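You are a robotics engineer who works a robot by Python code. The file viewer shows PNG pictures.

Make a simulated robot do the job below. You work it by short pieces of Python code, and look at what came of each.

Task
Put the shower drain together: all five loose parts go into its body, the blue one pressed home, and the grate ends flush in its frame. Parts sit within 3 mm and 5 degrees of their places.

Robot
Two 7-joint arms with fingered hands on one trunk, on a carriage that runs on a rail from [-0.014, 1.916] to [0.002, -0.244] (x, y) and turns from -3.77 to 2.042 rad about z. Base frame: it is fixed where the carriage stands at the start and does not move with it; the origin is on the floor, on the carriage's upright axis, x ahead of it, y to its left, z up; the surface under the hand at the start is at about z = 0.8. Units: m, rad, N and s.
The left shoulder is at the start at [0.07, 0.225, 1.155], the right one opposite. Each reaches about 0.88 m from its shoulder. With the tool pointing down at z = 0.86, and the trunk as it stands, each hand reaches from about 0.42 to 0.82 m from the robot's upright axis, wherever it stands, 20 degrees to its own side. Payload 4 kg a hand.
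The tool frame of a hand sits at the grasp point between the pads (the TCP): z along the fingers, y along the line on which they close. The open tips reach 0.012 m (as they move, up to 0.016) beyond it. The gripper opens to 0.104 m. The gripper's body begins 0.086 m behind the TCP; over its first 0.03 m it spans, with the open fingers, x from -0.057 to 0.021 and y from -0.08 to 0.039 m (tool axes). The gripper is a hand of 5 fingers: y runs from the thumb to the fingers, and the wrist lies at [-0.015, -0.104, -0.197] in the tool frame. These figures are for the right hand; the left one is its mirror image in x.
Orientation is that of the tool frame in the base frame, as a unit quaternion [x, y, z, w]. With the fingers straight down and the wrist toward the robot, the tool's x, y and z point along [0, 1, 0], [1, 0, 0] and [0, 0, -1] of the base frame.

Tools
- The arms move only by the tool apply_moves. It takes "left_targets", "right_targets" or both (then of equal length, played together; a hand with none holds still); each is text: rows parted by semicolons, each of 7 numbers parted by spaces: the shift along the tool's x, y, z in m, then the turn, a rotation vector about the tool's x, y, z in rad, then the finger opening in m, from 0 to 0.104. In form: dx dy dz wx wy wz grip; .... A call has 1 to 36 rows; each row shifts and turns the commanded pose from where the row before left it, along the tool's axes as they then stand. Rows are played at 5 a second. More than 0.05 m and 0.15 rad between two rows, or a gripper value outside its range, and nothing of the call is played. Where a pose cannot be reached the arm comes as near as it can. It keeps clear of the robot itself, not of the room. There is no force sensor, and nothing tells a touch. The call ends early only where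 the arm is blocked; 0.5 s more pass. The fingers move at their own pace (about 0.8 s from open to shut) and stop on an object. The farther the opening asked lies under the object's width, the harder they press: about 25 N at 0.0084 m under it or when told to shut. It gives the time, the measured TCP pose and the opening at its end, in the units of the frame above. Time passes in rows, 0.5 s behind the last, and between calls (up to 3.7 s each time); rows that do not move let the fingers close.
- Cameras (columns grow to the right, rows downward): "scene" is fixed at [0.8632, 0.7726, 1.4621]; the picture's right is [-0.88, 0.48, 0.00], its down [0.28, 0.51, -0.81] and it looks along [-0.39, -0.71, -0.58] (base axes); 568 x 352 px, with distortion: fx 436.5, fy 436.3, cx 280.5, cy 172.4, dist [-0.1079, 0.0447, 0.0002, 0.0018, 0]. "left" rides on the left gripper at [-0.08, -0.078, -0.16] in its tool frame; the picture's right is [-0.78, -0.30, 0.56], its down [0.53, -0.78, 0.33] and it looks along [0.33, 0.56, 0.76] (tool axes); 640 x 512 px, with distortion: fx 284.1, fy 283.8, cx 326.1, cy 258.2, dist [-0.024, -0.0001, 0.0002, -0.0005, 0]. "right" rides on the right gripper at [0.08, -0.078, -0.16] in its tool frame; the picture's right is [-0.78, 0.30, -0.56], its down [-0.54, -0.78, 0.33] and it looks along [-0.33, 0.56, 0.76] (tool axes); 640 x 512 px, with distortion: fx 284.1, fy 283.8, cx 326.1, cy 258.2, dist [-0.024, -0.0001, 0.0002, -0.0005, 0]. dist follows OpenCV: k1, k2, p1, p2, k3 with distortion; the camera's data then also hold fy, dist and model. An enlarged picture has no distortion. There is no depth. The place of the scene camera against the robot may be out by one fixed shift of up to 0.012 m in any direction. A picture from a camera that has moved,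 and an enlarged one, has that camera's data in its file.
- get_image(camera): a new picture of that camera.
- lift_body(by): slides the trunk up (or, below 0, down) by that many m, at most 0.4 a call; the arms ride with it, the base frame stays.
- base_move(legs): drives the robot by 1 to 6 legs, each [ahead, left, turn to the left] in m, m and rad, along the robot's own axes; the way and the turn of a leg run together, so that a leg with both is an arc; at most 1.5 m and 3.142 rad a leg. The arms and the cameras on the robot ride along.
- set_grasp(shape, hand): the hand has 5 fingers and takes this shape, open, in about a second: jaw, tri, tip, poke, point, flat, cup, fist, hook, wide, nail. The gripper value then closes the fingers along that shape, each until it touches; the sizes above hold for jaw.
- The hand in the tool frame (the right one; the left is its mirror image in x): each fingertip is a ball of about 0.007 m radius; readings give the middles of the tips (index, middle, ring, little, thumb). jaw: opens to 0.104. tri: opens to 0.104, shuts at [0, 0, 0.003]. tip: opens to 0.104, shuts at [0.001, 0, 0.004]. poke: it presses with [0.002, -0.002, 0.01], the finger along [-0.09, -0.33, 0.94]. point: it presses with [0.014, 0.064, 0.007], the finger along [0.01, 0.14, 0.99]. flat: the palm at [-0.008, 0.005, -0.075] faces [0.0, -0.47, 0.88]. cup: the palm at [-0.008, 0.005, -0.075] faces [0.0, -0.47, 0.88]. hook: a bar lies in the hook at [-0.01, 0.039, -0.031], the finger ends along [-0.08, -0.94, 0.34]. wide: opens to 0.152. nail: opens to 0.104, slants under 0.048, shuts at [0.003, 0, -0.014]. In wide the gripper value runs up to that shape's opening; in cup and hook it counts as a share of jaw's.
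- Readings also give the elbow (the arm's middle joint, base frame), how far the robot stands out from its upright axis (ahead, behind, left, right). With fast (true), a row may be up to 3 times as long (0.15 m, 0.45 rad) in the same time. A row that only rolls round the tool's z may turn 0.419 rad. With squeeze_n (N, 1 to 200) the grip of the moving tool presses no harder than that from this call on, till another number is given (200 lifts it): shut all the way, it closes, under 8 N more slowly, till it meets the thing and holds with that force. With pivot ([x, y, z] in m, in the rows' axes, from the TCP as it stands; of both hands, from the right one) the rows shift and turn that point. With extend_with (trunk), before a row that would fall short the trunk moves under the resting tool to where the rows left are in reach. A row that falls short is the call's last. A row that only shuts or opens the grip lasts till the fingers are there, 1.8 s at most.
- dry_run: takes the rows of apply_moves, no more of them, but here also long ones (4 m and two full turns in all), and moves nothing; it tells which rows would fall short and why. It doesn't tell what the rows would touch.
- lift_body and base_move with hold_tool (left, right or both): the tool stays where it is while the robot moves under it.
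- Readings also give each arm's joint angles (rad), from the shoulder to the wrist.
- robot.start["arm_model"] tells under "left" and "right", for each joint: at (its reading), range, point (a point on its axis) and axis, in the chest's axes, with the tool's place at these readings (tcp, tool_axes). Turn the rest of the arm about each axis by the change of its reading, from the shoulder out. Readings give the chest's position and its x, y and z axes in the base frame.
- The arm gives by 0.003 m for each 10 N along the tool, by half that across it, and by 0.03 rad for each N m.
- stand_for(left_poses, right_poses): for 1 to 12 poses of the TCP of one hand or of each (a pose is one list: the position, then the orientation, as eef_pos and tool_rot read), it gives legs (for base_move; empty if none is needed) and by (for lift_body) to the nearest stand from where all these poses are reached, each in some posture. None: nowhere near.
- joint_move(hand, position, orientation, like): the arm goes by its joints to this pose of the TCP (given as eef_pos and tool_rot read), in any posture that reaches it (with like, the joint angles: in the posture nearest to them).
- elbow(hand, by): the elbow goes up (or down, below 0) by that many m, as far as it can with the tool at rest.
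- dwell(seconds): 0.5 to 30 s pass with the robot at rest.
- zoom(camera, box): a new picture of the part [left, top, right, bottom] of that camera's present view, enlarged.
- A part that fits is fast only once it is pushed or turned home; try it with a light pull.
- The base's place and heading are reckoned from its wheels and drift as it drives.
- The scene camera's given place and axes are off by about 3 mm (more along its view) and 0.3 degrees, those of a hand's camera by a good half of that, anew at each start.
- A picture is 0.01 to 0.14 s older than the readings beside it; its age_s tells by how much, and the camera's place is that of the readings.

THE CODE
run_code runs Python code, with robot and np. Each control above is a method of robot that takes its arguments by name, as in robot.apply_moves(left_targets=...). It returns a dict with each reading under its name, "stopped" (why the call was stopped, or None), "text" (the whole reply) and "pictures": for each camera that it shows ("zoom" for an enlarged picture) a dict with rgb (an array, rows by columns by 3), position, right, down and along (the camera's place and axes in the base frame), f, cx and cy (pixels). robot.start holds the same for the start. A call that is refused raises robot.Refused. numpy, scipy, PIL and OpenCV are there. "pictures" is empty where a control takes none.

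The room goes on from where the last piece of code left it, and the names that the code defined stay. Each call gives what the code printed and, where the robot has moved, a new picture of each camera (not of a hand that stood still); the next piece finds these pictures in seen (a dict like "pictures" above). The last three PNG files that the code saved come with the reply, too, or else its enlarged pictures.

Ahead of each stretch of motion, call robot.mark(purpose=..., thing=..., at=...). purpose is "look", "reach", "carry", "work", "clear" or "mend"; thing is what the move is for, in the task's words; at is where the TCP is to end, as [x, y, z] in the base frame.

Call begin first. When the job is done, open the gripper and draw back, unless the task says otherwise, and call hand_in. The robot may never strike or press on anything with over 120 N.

Request:
begin()

```text
The code runs in /workdir/runs/start0.
time_s: 0.0
left_eef_pos: [0.5375, 0.3189, 1.1368]
left_tool_rot: [0.708, 0.706, -0.001, 0.001]
left_gripper_width: 0.1033
left_shape: jaw
left_fingertips: [[-0.006, 0.0578, 0.0029], [0.0111, 0.0586, 0.0035], [0.0277, 0.0599, -0.0003], [0.0433, 0.0568, -0.018], [0.0009, -0.0588, 0.0018]]
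left_joint angles: [1.379, 1.033, -0.735, 1.89, 1.218, -1.756, 0.651]
left_elbow: [0.2542, 0.511, 1.1351]
right_eef_pos: [0.6098, -0.133, 1.0877]
right_tool_rot: [0.707, 0.707, 0.0, 0.0]
right_gripper_width: 0.1037
right_shape: jaw
right_fingertips: [[0.007, 0.0583, 0.0032], [-0.0115, 0.0593, 0.0034], [-0.0285, 0.0595, 0.0002], [-0.0435, 0.0565, -0.0193], [0.0004, -0.0586, 0.0024]]
right_joint angles: [1.566, 0.609, -1.169, 1.717, -2.087, 1.635, -2.157]
right_elbow: [0.3591, -0.4046, 1.1606]
trunk travel left (down, up): [-0.65, 0.29]
robot x, y, heading: [-0.0036, 0.0006, -0.001]
stands out: [0.686, 0.228, 2.137, 0.48]
chest position: [0.0002, 0.0004, 1.1543]
chest axes: [[1.0, 0.0, 0.0], [0.0, 1.0, 0.0], [0.0, 0.0, 1.0]]
at 0 s; pictures: scene, right, left
```

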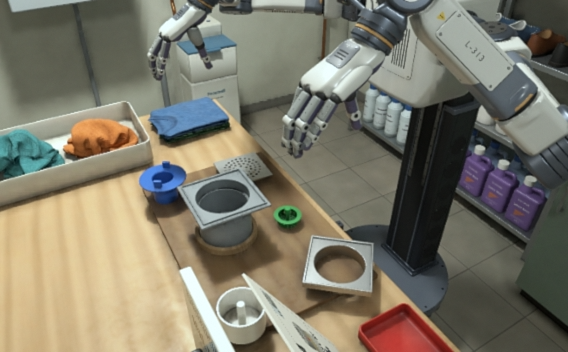

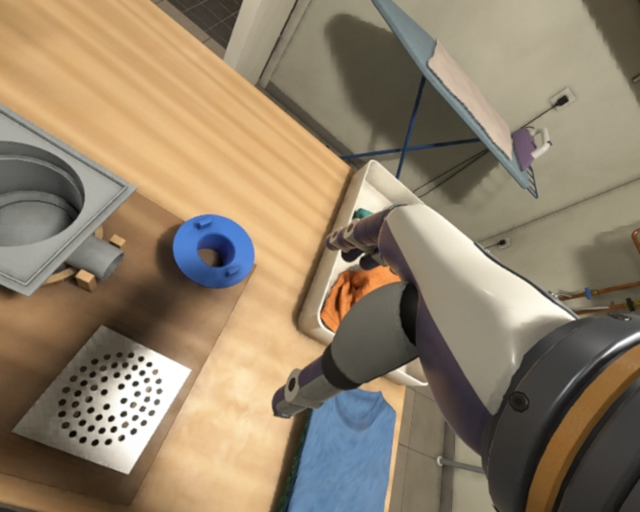

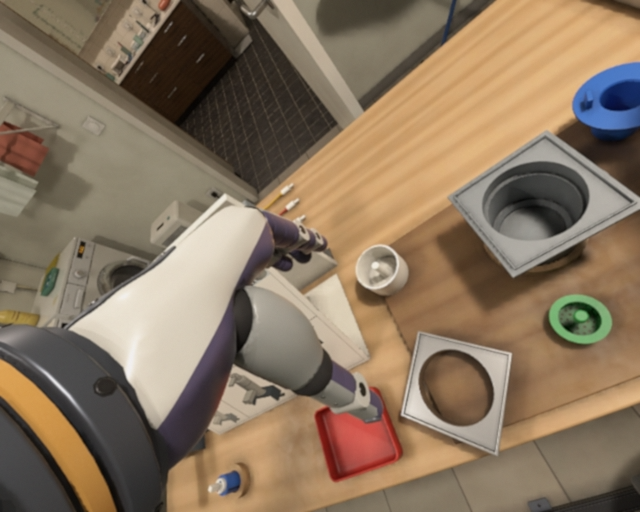

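```python
from PIL import Image
import json
print(robot.start.keys())
print(robot.start['arm_model'])
def Z(cam, box, name):
    r = robot.zoom(camera=cam, box=box)
    p = r['pictures']['zoom']
    Image.fromarray(p['rgb']).save(name+'.png')
    print({k:v for k,v in p.items() if k!='rgb'}, p['rgb'].shape)
    return p
z1=Z('scene',[130,130,310,270],'z1')
z2=Z('scene',[170,220,390,352],'z2')
z3=Z('left',[190,220,430,460],'z3')
```

```text
dict_keys(['stopped', 'text', 'time_s', 'left_eef_pos', 'left_tool_rot', 'left_gripper_width', 'left_shape', 'left_fingertips', 'left_joint angles', 'left_elbow', 'right_eef_pos', 'right_tool_rot', 'right_gripper_width', 'right_shape', 'right_fingertips', 'right_joint angles', 'right_elbow', 'trunk travel left (down, up)', 'robot x, y, heading', 'stands out', 'chest position', 'chest axes', 'pictures', 'arm_model'])
{'left': {'at': [1.37829, 1.03341, -0.73496, 1.89072, 1.21789, -1.75615, 0.65188], 'range': [[-1.15192, 2.96706], [-0.40143, 2.56563], [-2.56563, 2.56563], [0.03491, 2.51327], [-2.86234, 2.86234], [-2.00713, 2.00713], [-3.00197, 3.00197]], 'point': [[0.07, 0.155, 0.0], [0.07, 0.225, 0.0], [0.1212, 0.3126, -0.01], [0.255, 0.5102, -0.0209], [0.3215, 0.4633, 0.0443], [0.4332, 0.3336, 0.1787], [0.4663, 0.3336, 0.1348]], 'axis': [[0.0, -1.0, 0.0], [0.1912, 0.0, 0.9815], [-0.5025, -0.859, 0.0979], [0.4973, -0.3798, -0.7801], [-0.5133, 0.5961, -0.6174], [-0.4844, -0.7951, -0.3649], [-0.6017, 0.0, 0.7987]], 'slides': [False, False, False, False, False, False, False], 'tcp': [0.5376, 0.3186, -0.0186], 'tool_axes': [[-0.0002, 1.0, -0.0002], [1.0, 0.0002, -0.0002], [-0.0002, -0.0002, -1.0]]}, 'right': {'at': [1.56591, 0.60842, -1.17007, 1.7181, -2.08672, 1.63502, -2.1574], 'range': [[-1.15192, 2.96706], [-0.40143, 2.56563], [-2.56563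, 2.56563], [0.03491, 2.51327], [-2.86234, 2.86234], [-2.00713, 2.00713], [-3.00197, 3.00197]], 'point': [[0.07, -0.155, 0.0], [0.07, -0.225, 0.0], [0.1537, -0.2833, -0.0004], [0.3595, -0.4042, 0.0064], [0.4185, -0.3282, 0.0468], [0.506, -0.1473, 0.1303], [0.539, -0.1473, 0.0864]], 'axis': [[0.0, -1.0, 0.0], [-0.0048, 0.0, -1.0], [0.8205, -0.5716, -0.004], [-0.2185, -0.3201, 0.9219], [0.402, 0.8313, 0.3839], [-0.6656, 0.5532, -0.5009], [0.6016, 0.0007, -0.7988]], 'slides': [False, False, False, False, False, False, False], 'tcp': [0.6103, -0.1322, -0.067], 'tool_axes': [[-0.0007, 1.0, 0.0003], [1.0, 0.0007, -0.0003], [-0.0003, 0.0003, -1.0]]}}
{'position': array([0.8632, 0.7726, 1.4621]), 'right': array([-0.878 ,  0.4787,  0.    ]), 'down': array([ 0.2795,  0.5126, -0.8119]), 'along': array([-0.3886, -0.7128, -0.5839]), 'f': 1074.3, 'cx': 436.4, 'cy': 105.9, 'age_s': 0.03} (351, 568, 3)
{'position': array([0.8632, 0.7726, 1.4621]), 'right': array([-0.878 ,  0.4787,  0.    ]), 'down': array([ 0.2795,  0.5126, -0.8119]), 'along': array([-0.3886, -0.7128, -0.5839]), 'f': 1100.0, 'cx': 286.0, 'cy': -116.9, 'age_s': 0.03} (351, 568, 3)
{'position': array([0.4602, 0.2385, 1.2965]), 'right': array([-0.295 , -0.7769, -0.5563]), 'down': array([-0.7767,  0.534 , -0.3339]), 'along': array([ 0.5565,  0.3336, -0.7609]), 'f': 596.2, 'cx': 354.2, 'cy': 80.5, 'age_s': 0.027} (512, 640, 3)
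at 0 s; pictures: z1.png, z2.png, z3.png
```

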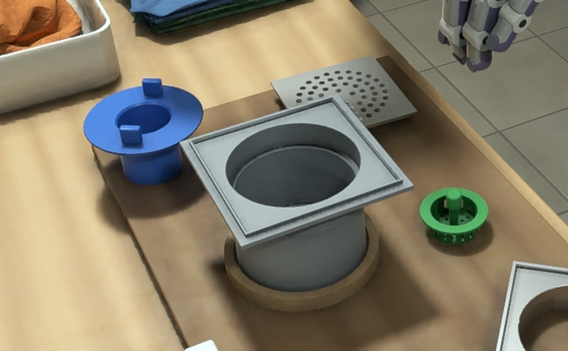

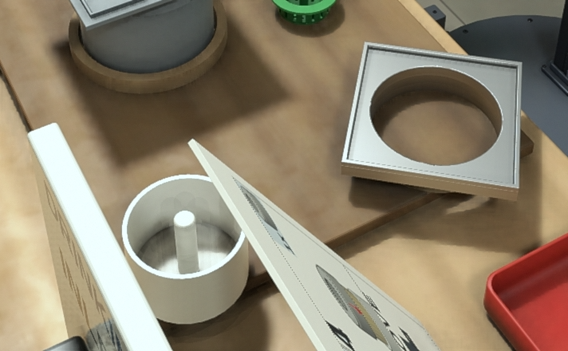

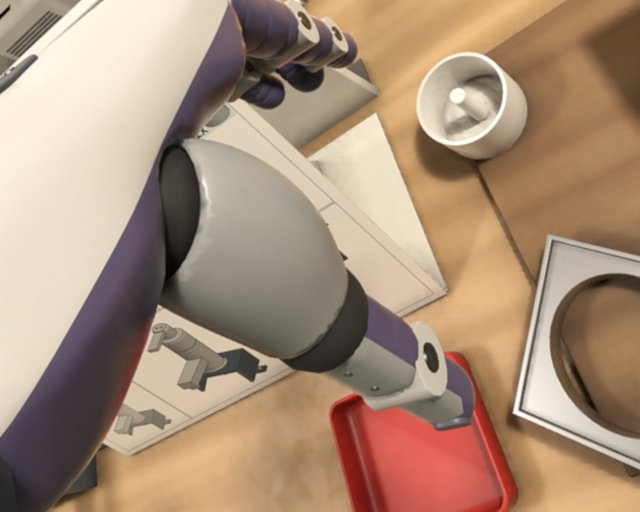

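```python
z4=Z('left',[440,110,640,290],'z1')
z5=Z('right',[0,90,270,310],'z2')
z6=Z('scene',[230,262,370,352],'z3')
```

```text
{'position': array([0.4602, 0.2385, 1.2965]), 'right': array([-0.295 , -0.7769, -0.5563]), 'down': array([-0.7767,  0.534 , -0.3339]), 'along': array([ 0.5565,  0.3336, -0.7609]), 'f': 775.7, 'cx': -283.3, 'cy': 422.4, 'age_s': 0.027} (512, 640, 3)
{'position': array([ 0.5326, -0.0521,  1.2481]), 'right': array([ 0.2955, -0.776 ,  0.5571]), 'down': array([-0.776 , -0.5352, -0.3338]), 'along': array([ 0.5572, -0.3337, -0.7604]), 'f': 633.5, 'cx': 762.1, 'cy': 392.5, 'age_s': 0.019} (512, 640, 3)
{'position': array([0.8632, 0.7726, 1.4621]), 'right': array([-0.878 ,  0.4787,  0.    ]), 'down': array([ 0.2795,  0.5126, -0.8119]), 'along': array([-0.3886, -0.7128, -0.5839]), 'f': 1640.0, 'cx': 209.5, 'cy': -338.3, 'age_s': 0.03} (351, 568, 3)
at 0 s; pictures: z1.png, z2.png, z3.png
```

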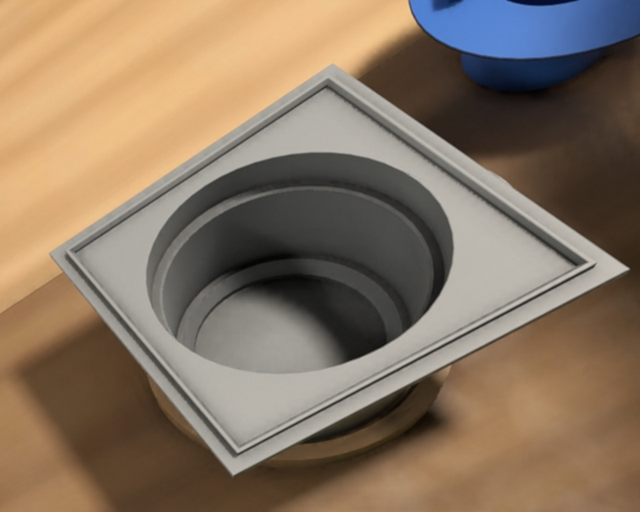

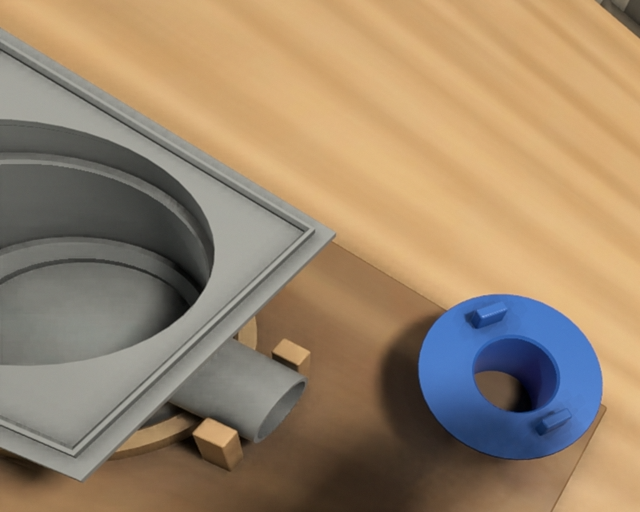

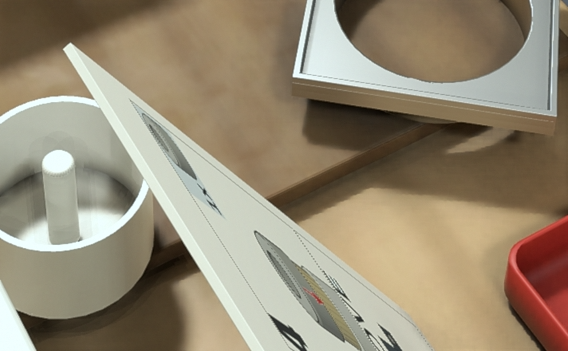

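```python
z7=Z('left',[380,310,540,470],'z1')
z8=Z('right',[0,310,210,490],'z2')
z9=Z('left',[530,275,630,360],'z3')
```

```text
{'position': array([0.4602, 0.2385, 1.2965]), 'right': array([-0.295 , -0.7769, -0.5563]), 'down': array([-0.7767,  0.534 , -0.3339]), 'along': array([ 0.5565,  0.3336, -0.7609]), 'f': 874.5, 'cx': -102.5, 'cy': -160.1, 'age_s': 0.027} (512, 640, 3)
{'position': array([ 0.5326, -0.0521,  1.2481]), 'right': array([ 0.2955, -0.776 ,  0.5571]), 'down': array([-0.776 , -0.5352, -0.3338]), 'along': array([ 0.5572, -0.3337, -0.7604]), 'f': 755.4, 'cx': 922.9, 'cy': -138.6, 'age_s': 0.019} (512, 640, 3)
{'position': array([0.4602, 0.2385, 1.2965]), 'right': array([-0.295 , -0.7769, -0.5563]), 'down': array([-0.7767,  0.534 , -0.3339]), 'along': array([ 0.5565,  0.3336, -0.7609]), 'f': 1645.0, 'cx': -1189.9, 'cy': -98.6, 'age_s': 0.027} (512, 640, 3)
at 0 s; pictures: z1.png, z2.png, z3.png
```

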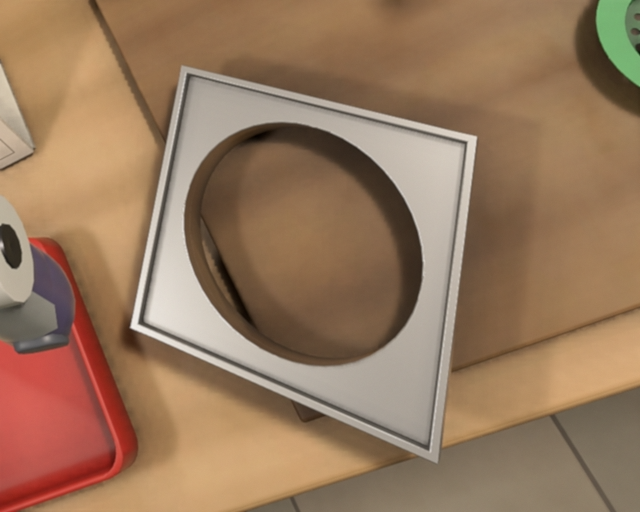

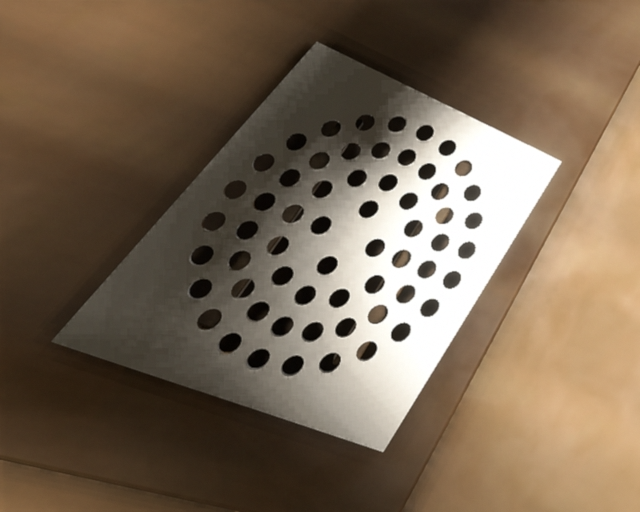

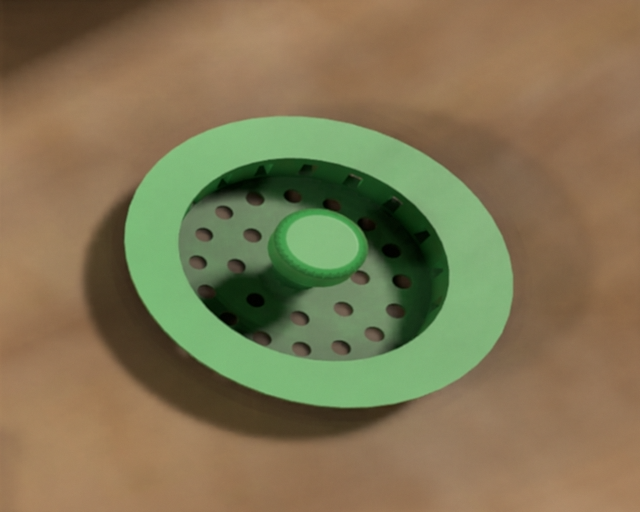

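```python
import cv2
from scipy.spatial.transform import Rotation as Rot
from scipy.optimize import least_squares
np.set_printoptions(precision=4, suppress=True, linewidth=160)
def ray(p,u,v):
    if 'dist' in p:
        K=np.array([[p['f'],0,p['cx']],[0,p.get('fy',p['f']),p['cy']],[0,0,1]])
        x,y=cv2.undistortPoints(np.array([[[u,v]]],float),K,np.array(p['dist'],float))[0,0]
    else:
        x,y=(u-p['cx'])/p['f'],(v-p['cy'])/p['f']
    d=x*np.array(p['right'])+y*np.array(p['down'])+np.array(p['along'])
    return np.array(p['position'],float), d/np.linalg.norm(d)
def proj(p,X):
    X=np.atleast_2d(X)-np.array(p['position'])
    x=X@np.array(p['right']);y=X@np.array(p['down']);z=X@np.array(p['along'])
    x=x/z;y=y/z
    if 'dist' in p:
        k1,k2,p1,p2,k3=p['dist'];r2=x*x+y*y;s=1+k1*r2+k2*r2*r2+k3*r2**3
        x,y=x*s+2*p1*x*y+p2*(r2+2*x*x), y*s+p1*(r2+2*y*y)+2*p2*x*y
    return np.stack([p['f']*x+p['cx'],p.get('fy',p['f'])*y+p['cy']],1)
def onz(p,u,v,z):
    o,d=ray(p,u,v);return o+d*(z-o[2])/d[2]
def tri(*obs):
    A=np.zeros((3,3));b=np.zeros(3);R=[]
    for p,u,v in obs:
        o,d=ray(p,u,v);M=np.eye(3)-np.outer(d,d);A+=M;b+=M@o;R.append((o,M))
    X=np.linalg.solve(A,b)
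    return X,[round(float(np.linalg.norm(M@(X-o)))*1000,1) for o,M in R]
S=robot.start['pictures']
print({k:{kk:vv for kk,vv in v.items() if kk!='rgb'} for k,v in S.items()})
print(tri((z1,181,142),(z4,333,64),(z5,336,234)))
print(tri((z1,339,95),(z4,630,268),(z5,82,480)))
print(tri((z1,414,186),(z4,234,476)))
print(tri((z1,241,247),(z4,50,255)))
print(tri((z4,333,64),(z5,336,234)))
print(tri((z4,630,268),(z5,82,480)))
print('frame')
print(tri((z2,364,42),(z7,477,136)))
print(tri((z2,522,62),(z7,439,462)))
print(tri((z2,519,188),(z7,131,327)))
print(tri((z2,341,163),(z7,182,66)))
print('grate')
print(tri((z1,271,82),(z8,561,161)))
print(tri((z1,373,56),(z8,384,451)))
print(tri((z1,417,111),(z8,52,342)))
print('green knob', tri((z1,454,193),(z9,320,243)))
print('cup post', tri((z2,184,217),(z3,457,95)))
print('blue', tri((z1,152,80),(z5,556,417)), tri((z1,130,127),(z5,490,310)))
```

```text
{'scene': {'position': array([0.8632, 0.7726, 1.4621]), 'right': array([-0.878 ,  0.4787,  0.    ]), 'down': array([ 0.2795,  0.5126, -0.8119]), 'along': array([-0.3886, -0.7128, -0.5839]), 'f': 436.5, 'cx': 280.5, 'cy': 172.4, 'fy': 436.3, 'dist': array([-0.1079,  0.0447,  0.0002,  0.0018,  0.    ]), 'model': 'radial', 'age_s': 0.03}, 'right': {'position': array([ 0.5326, -0.0521,  1.2481]), 'right': array([ 0.2955, -0.776 ,  0.5571]), 'down': array([-0.776 , -0.5352, -0.3338]), 'along': array([ 0.5572, -0.3337, -0.7604]), 'f': 284.1, 'cx': 326.1, 'cy': 258.2, 'fy': 283.8, 'dist': array([-0.024 , -0.0001,  0.0002, -0.0005,  0.    ]), 'model': 'radial', 'age_s': 0.019}, 'left': {'position': array([0.4602, 0.2385, 1.2965]), 'right': array([-0.295 , -0.7769, -0.5563]), 'down': array([-0.7767,  0.534 , -0.3339]), 'along': array([ 0.5565,  0.3336, -0.7609]), 'f': 284.1, 'cx': 326.1, 'cy':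 258.2, 'fy': 283.8, 'dist': array([-0.024 , -0.0001,  0.0002, -0.0005,  0.    ]), 'model': 'radial', 'age_s': 0.027}}
(array([0.7085, 0.0478, 0.9152]), [2.0, 2.2, 2.3])
(array([0.5643, 0.0467, 0.9148]), [2.2, 2.8, 2.1])
(array([0.5635, 0.1883, 0.9109]), [1.4, 1.4])
(array([0.7093, 0.1897, 0.9114]), [1.2, 1.2])
(array([0.7046, 0.0482, 0.9204]), [0.2, 0.2])
(array([0.5626, 0.047 , 0.9202]), [1.0, 1.0])
frame
(array([0.4977, 0.2372, 0.84  ]), [1.8, 1.8])
(array([0.4009, 0.3164, 0.8413]), [1.5, 1.5])
(array([0.4803, 0.4134, 0.8416]), [1.7, 1.7])
(array([0.5772, 0.3345, 0.84  ]), [2.1, 2.1])
grate
(array([ 0.5727, -0.1153,  0.8318]), [1.5, 1.5])
(array([ 0.4577, -0.1107,  0.8312]), [1.4, 1.4])
(array([0.4636, 0.0037, 0.8335]), [2.2, 2.2])
green knob (array([0.5031, 0.1477, 0.8487]), [1.7, 1.7])
cup post (array([0.703 , 0.3431, 0.8675]), [1.5, 1.5])
blue (array([ 0.6965, -0.0913,  0.8887]), [1.7, 1.7]) (array([ 0.7347, -0.027 ,  0.8889]), [2.4, 2.4])
at 0 s; pictures: none, as the robot has not moved
```

```python
a=Z('left',[195,350,315,440],'z1')
a=Z('left',[220,230,380,380],'z2')
a=Z('scene',[255,292,350,352],'z3')
```

```text
{'position': array([0.4602, 0.2385, 1.2965]), 'right': array([-0.295 , -0.7769, -0.5563]), 'down': array([-0.7767,  0.534 , -0.3339]), 'along': array([ 0.5565,  0.3336, -0.7609]), 'f': 1492.5, 'cx': 698.2, 'cy': -471.1, 'age_s': 0.027} (512, 640, 3)
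{'position': array([0.4602, 0.2385, 1.2965]), 'right': array([-0.295 , -0.7769, -0.5563]), 'down': array([-0.7767,  0.534 , -0.3339]), 'along': array([ 0.5565,  0.3336, -0.7609]), 'f': 962.9, 'cx': 409.0, 'cy': 95.7, 'age_s': 0.027} (512, 640, 3)
{'position': array([0.8632, 0.7726, 1.4621]), 'right': array([-0.878 ,  0.4787,  0.    ]), 'down': array([ 0.2795,  0.5126, -0.8119]), 'along': array([-0.3886, -0.7128, -0.5839]), 'f': 2448.5, 'cx': 158.9, 'cy': -676.6, 'age_s': 0.03} (351, 568, 3)
at 0 s; pictures: z1.png, z2.png, z3.png
```

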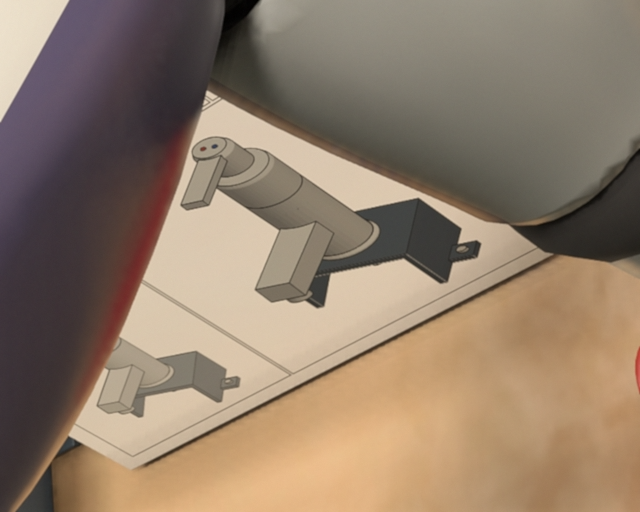

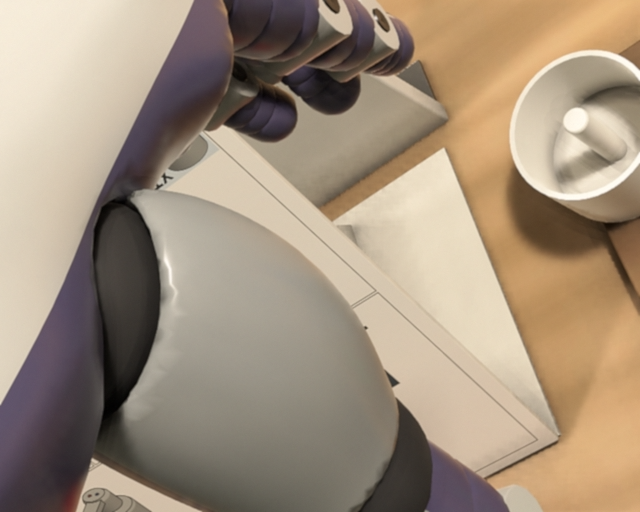

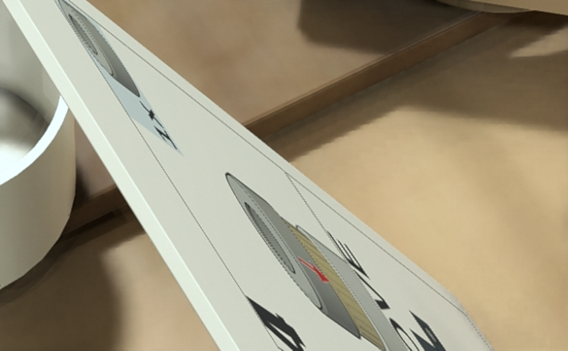

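```python
def ZZ(cam,box,name=None):
    r = robot.zoom(camera=cam, box=[int(round(b)) for b in box]); p=r['pictures']['zoom']
    if name:
        im=Image.fromarray(p['rgb']); im.save(name+'.png')
    return p
def up(p,name,s=2):
    im=Image.fromarray(p['rgb']); im.resize((im.width*s,im.height*s),Image.BICUBIC).save(name+'.png')
bS=ZZ('scene',[118,152,208,210]); up(bS,'z1')
bR=ZZ('right',[160,207,268,293]); up(bR,'z2')
bL=ZZ('left',[540,55,640,150]); up(bL,'z3')
for p in (bS,bR,bL): print(p['f'],p['cx'],p['cy'])
```

```text
2593.5 991.3 123.5
1663.0 980.2 304.7
1408.6 -1038.7 1059.6
at 0 s; pictures: z1.png, z2.png, z3.png
```

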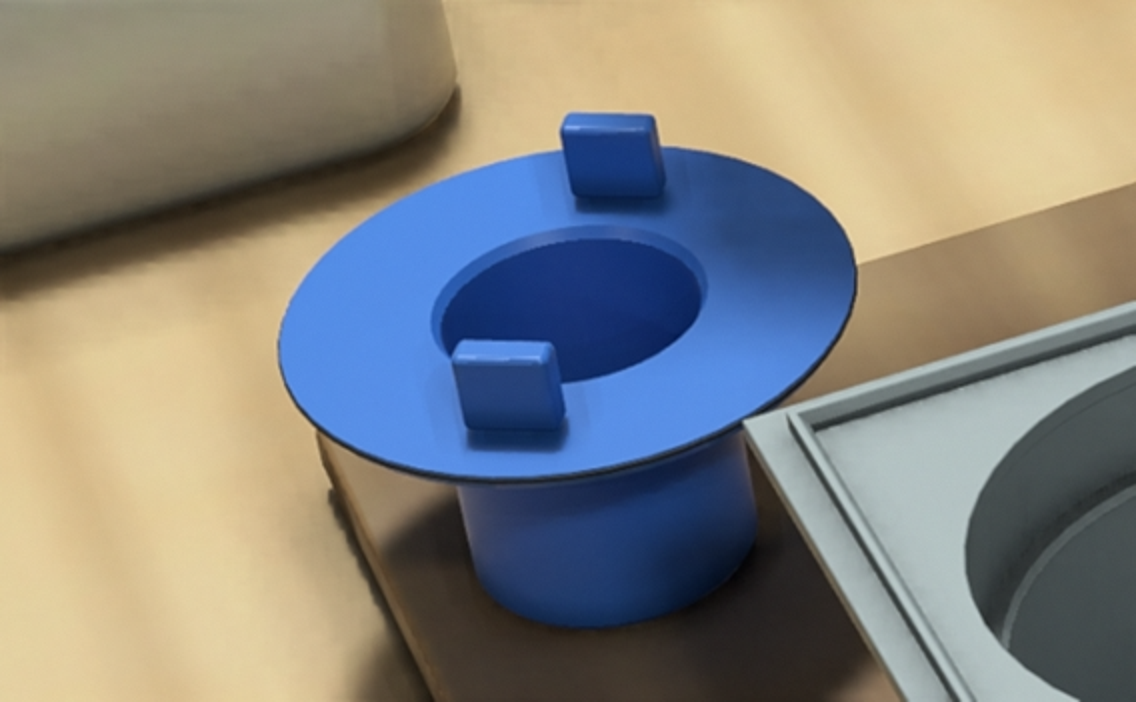

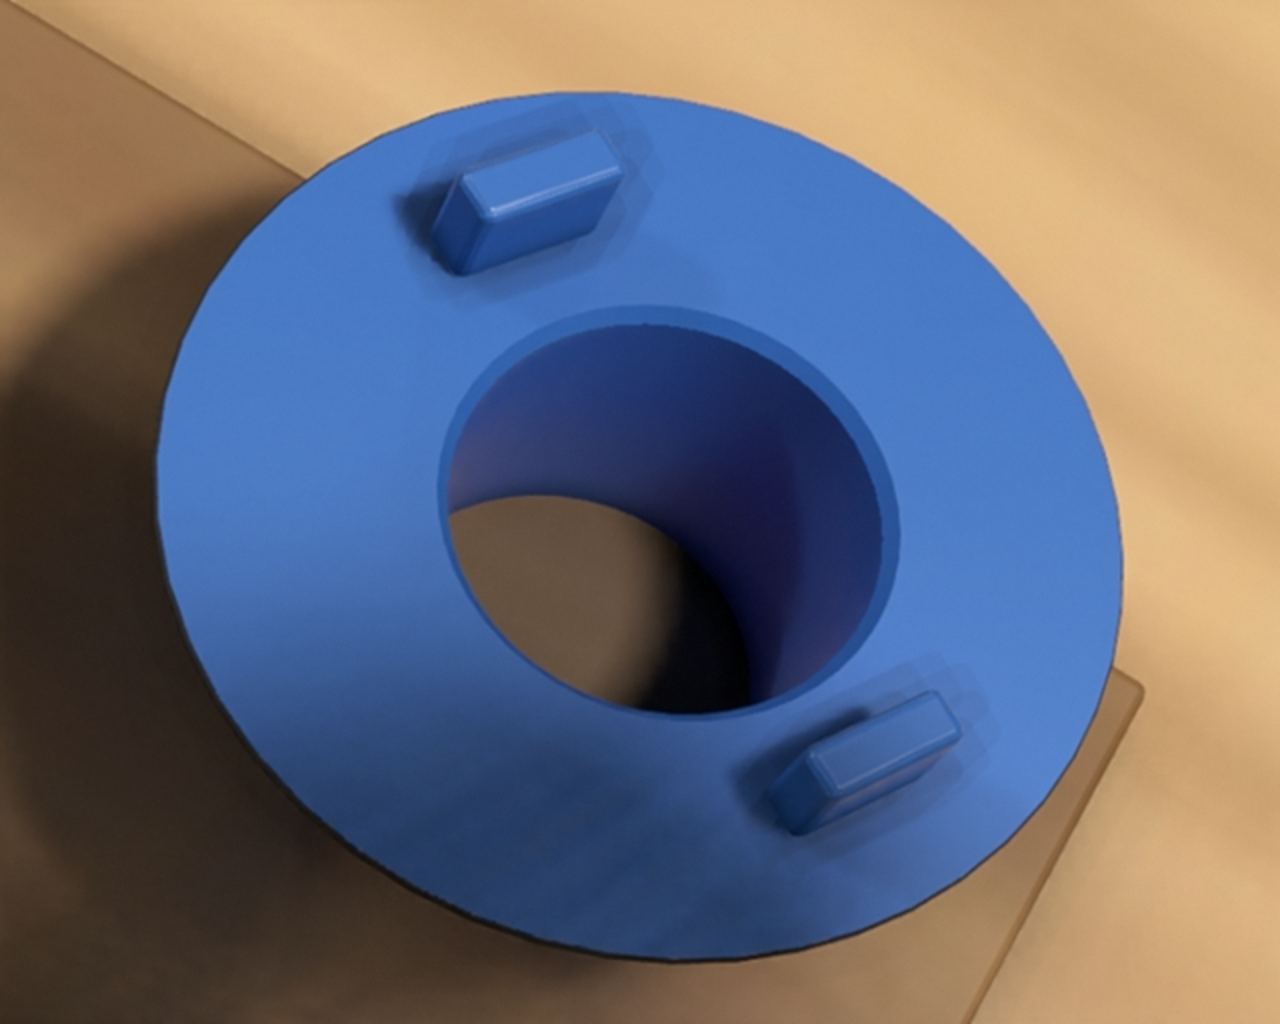

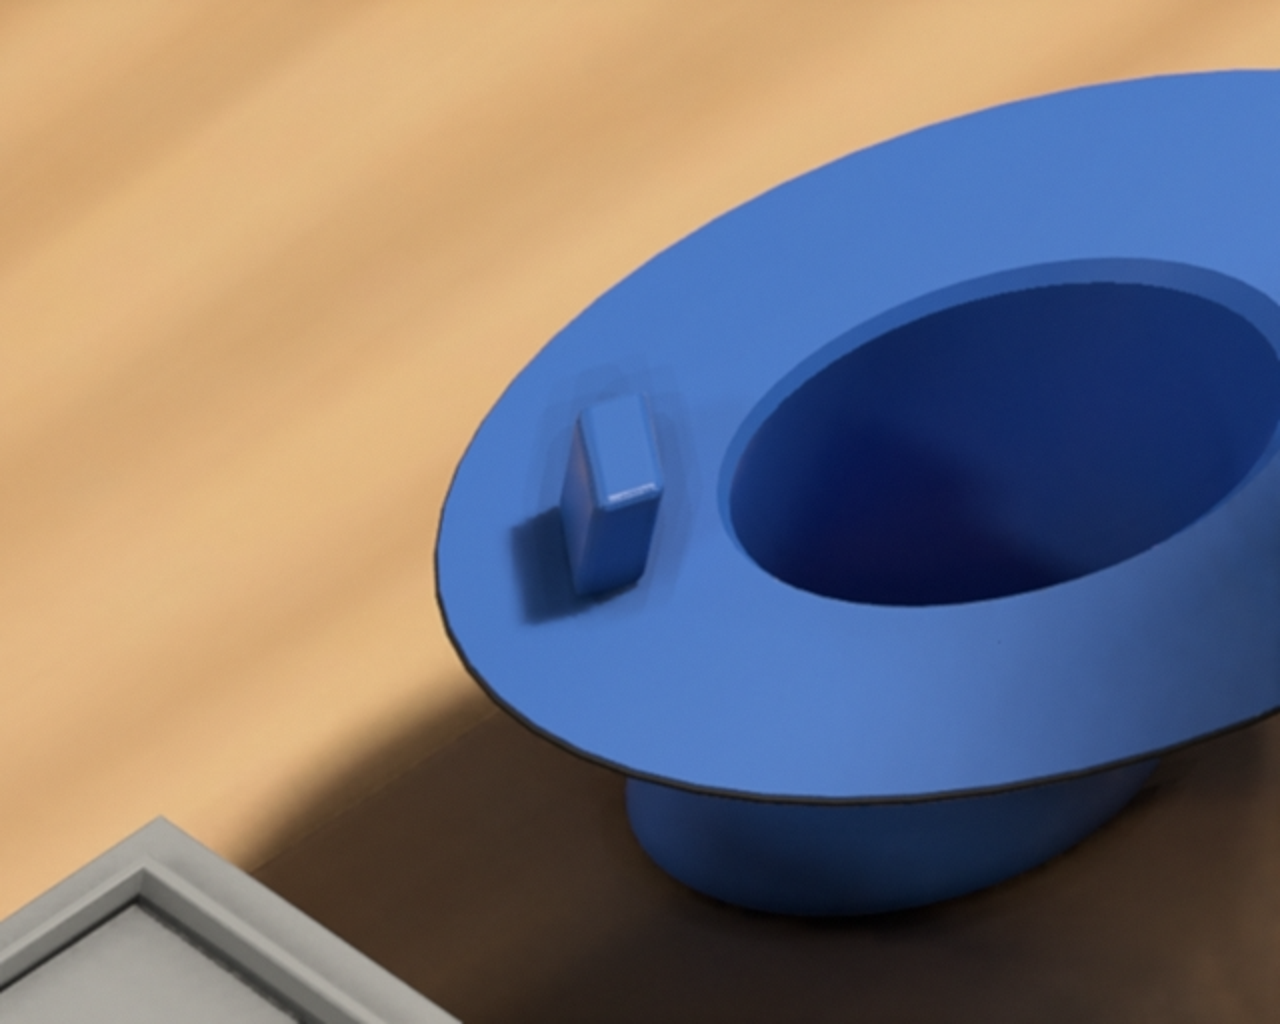

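```python
cS=ZZ('scene',[196,282,288,348]); up(cS,'z1')
cL=ZZ('left',[330,228,436,313]); up(cL,'z2')
gS=ZZ('scene',[242,188,336,246]); up(gS,'z3')
gL=z9
```

```text
at 0 s; pictures: z1.png, z2.png, z3.png
```

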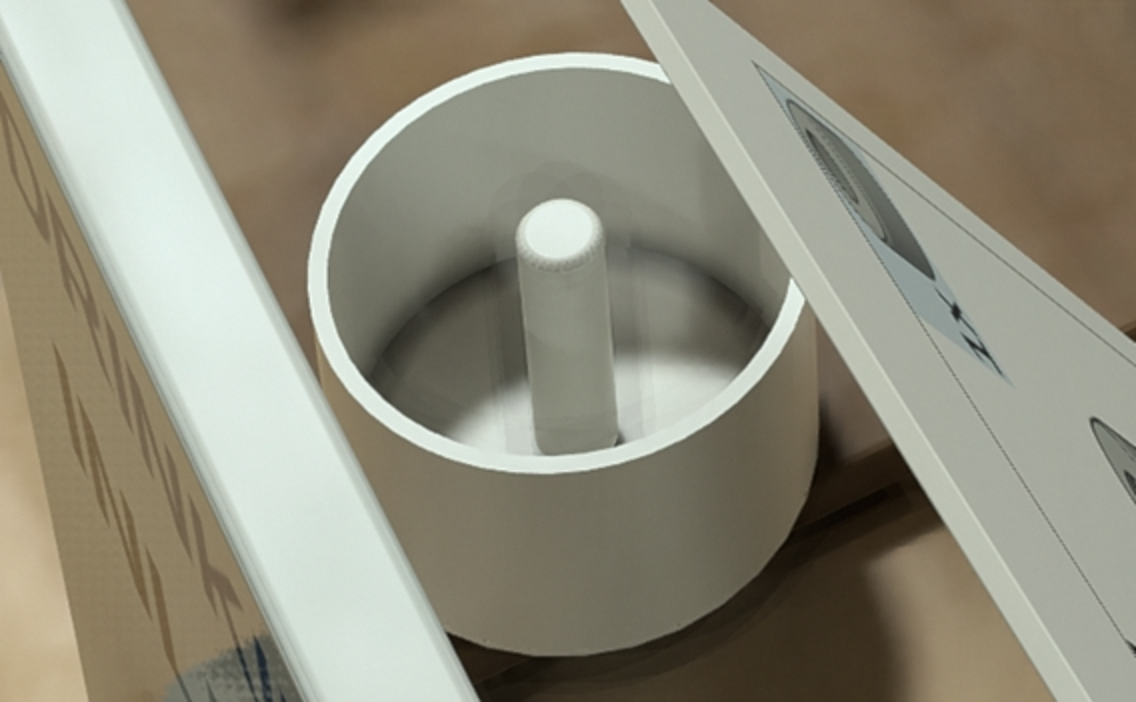

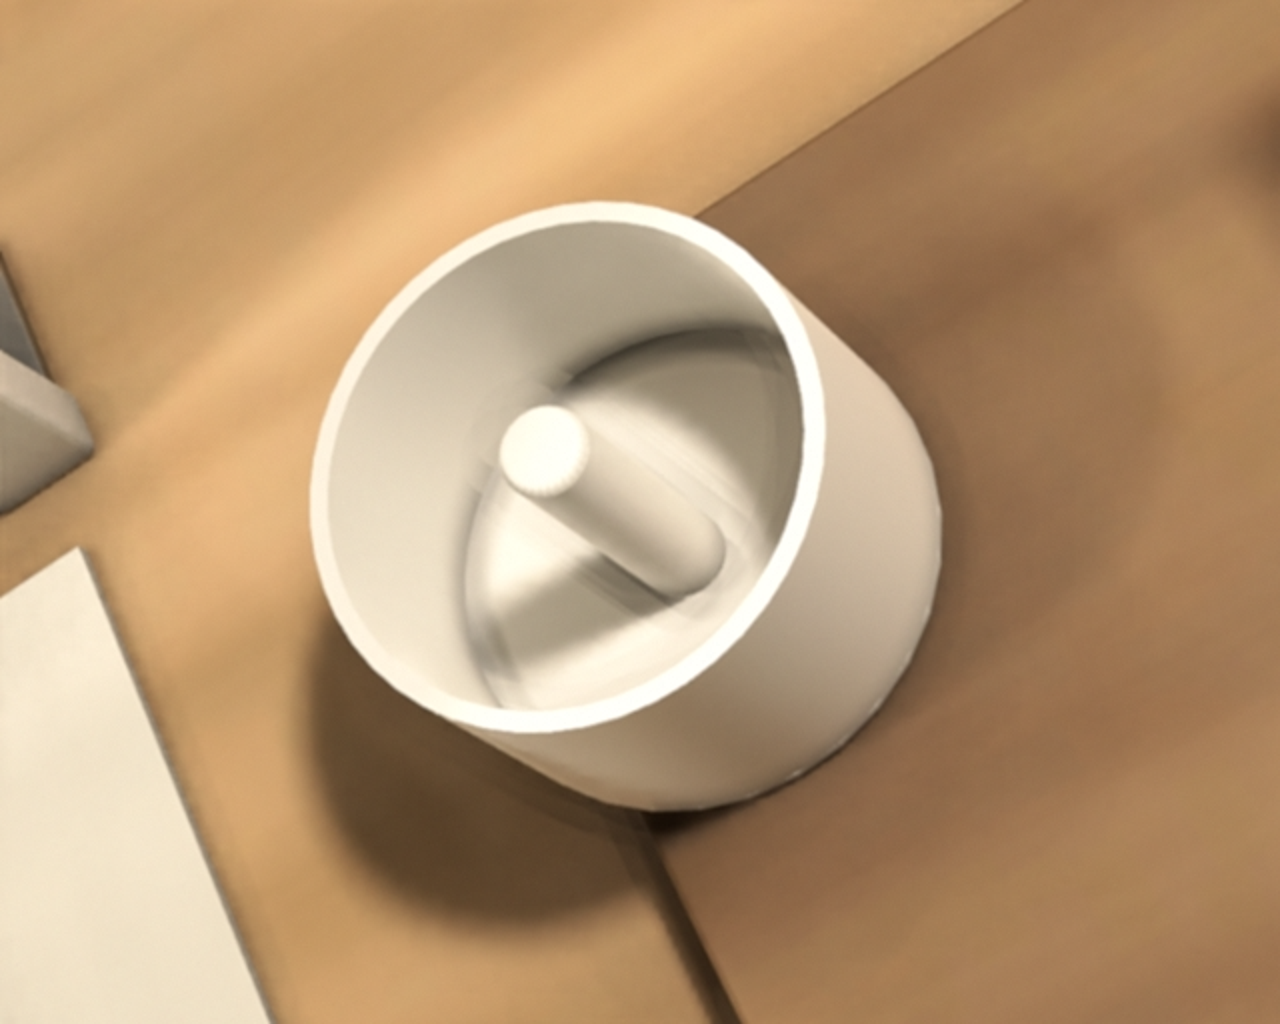

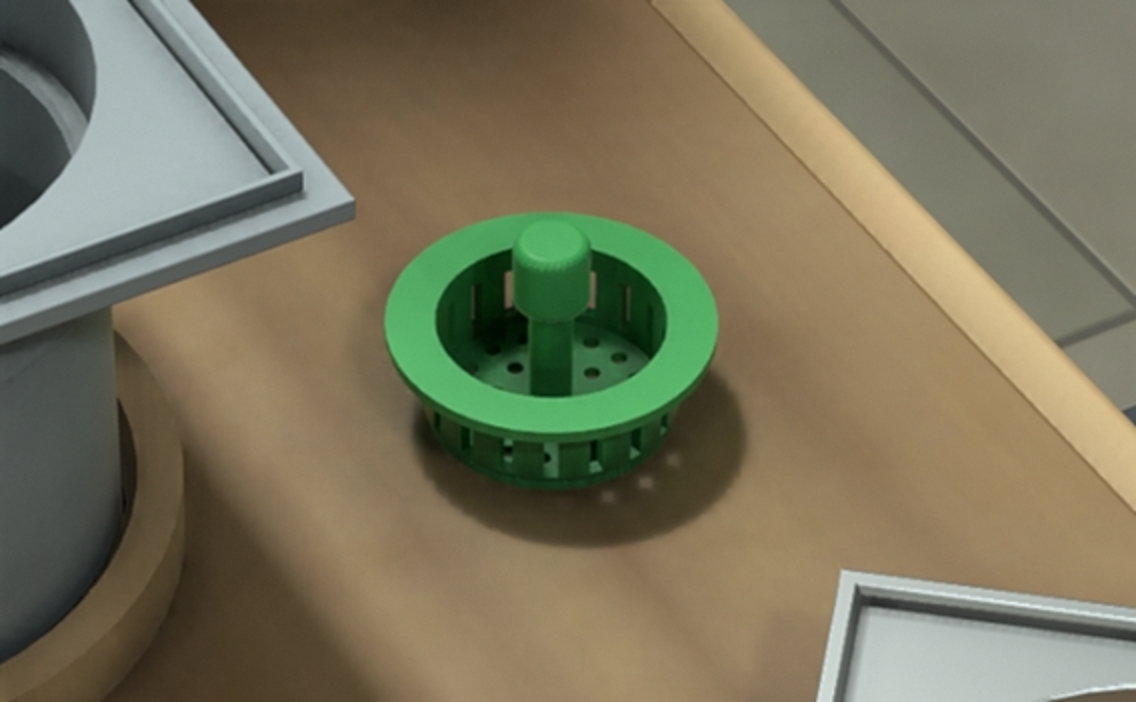

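```python
fS=ZZ('scene',[286,232,392,300]); up(fS,'z1')
fL=ZZ('left',[392,325,522,462]); up(fL,'z2')
rS=ZZ('scene',[198,138,292,196]); up(rS,'z3')
```

```text
at 0 s; pictures: z1.png, z2.png, z3.png
```

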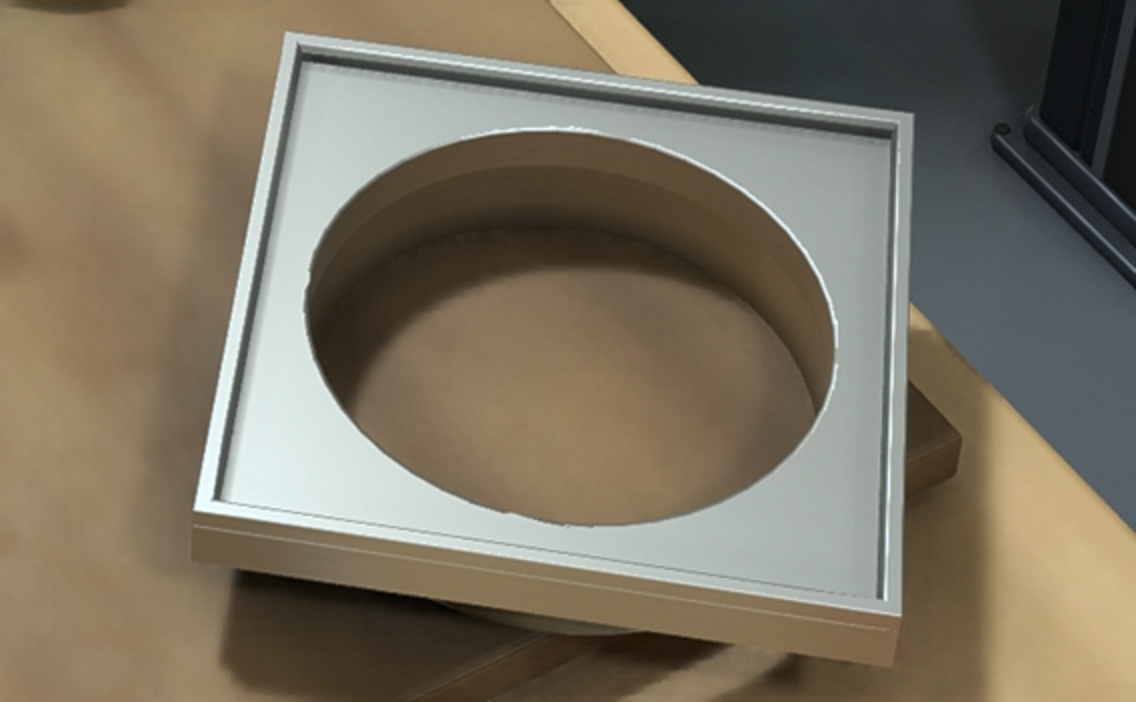

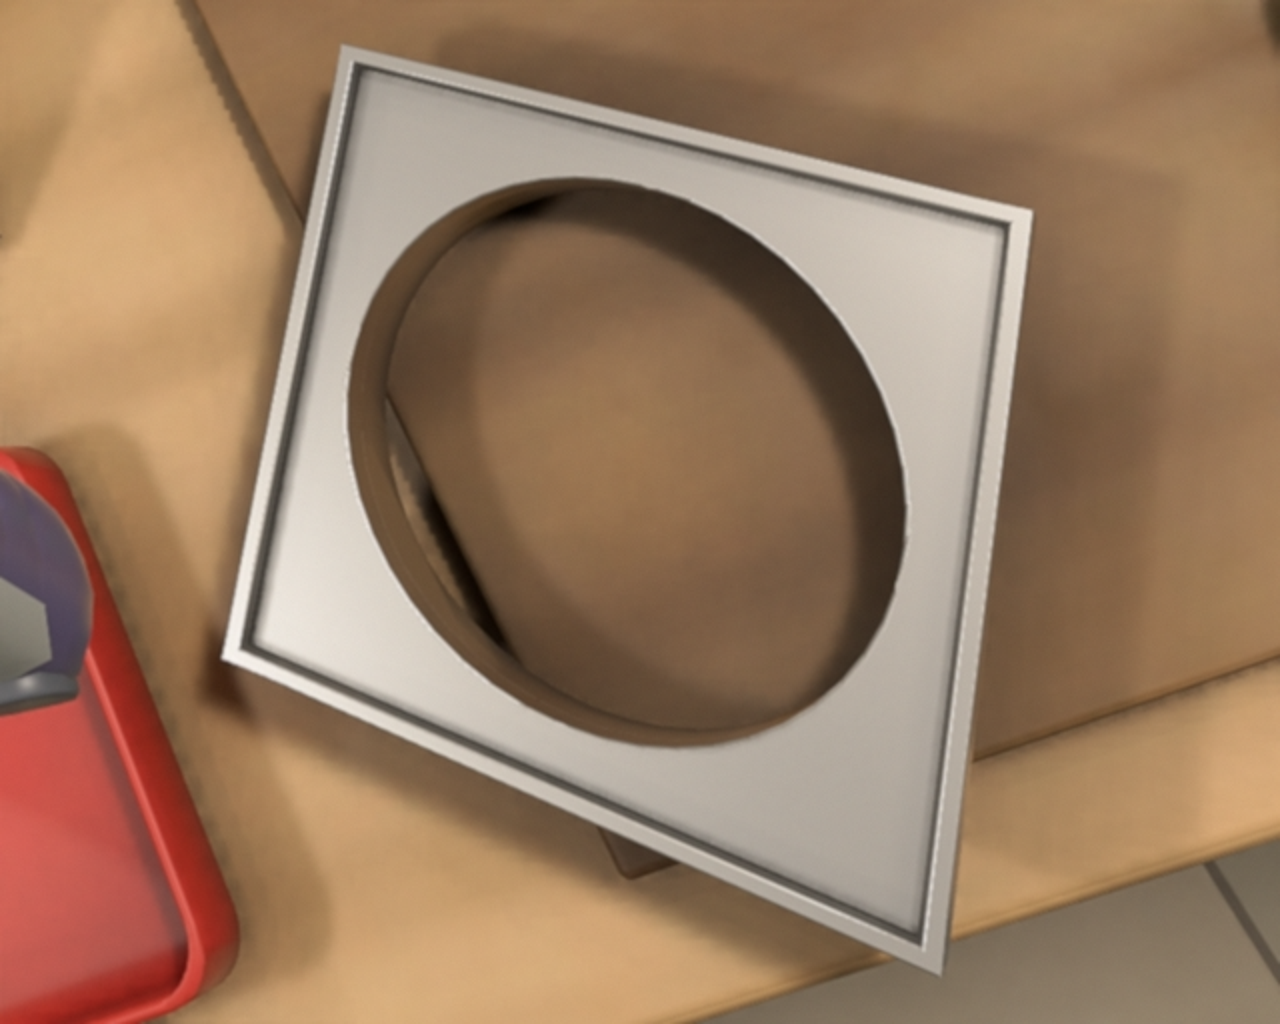

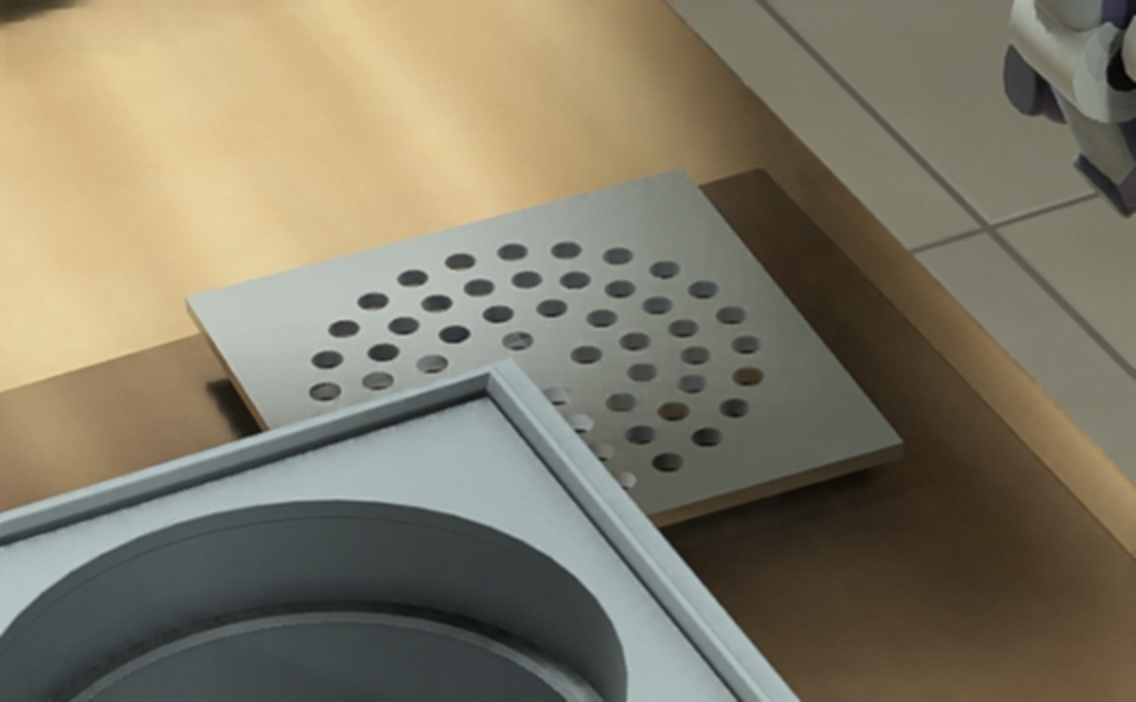

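```python
dS=ZZ('scene',[160,163,290,260]); up(dS,'z1')
dL=ZZ('left',[445,125,640,281]); up(dL,'z2')
dR=ZZ('right',[0,100,160,305]); up(dR,'z3')
```

```text
at 0 s; pictures: z1.png, z2.png, z3.png
```

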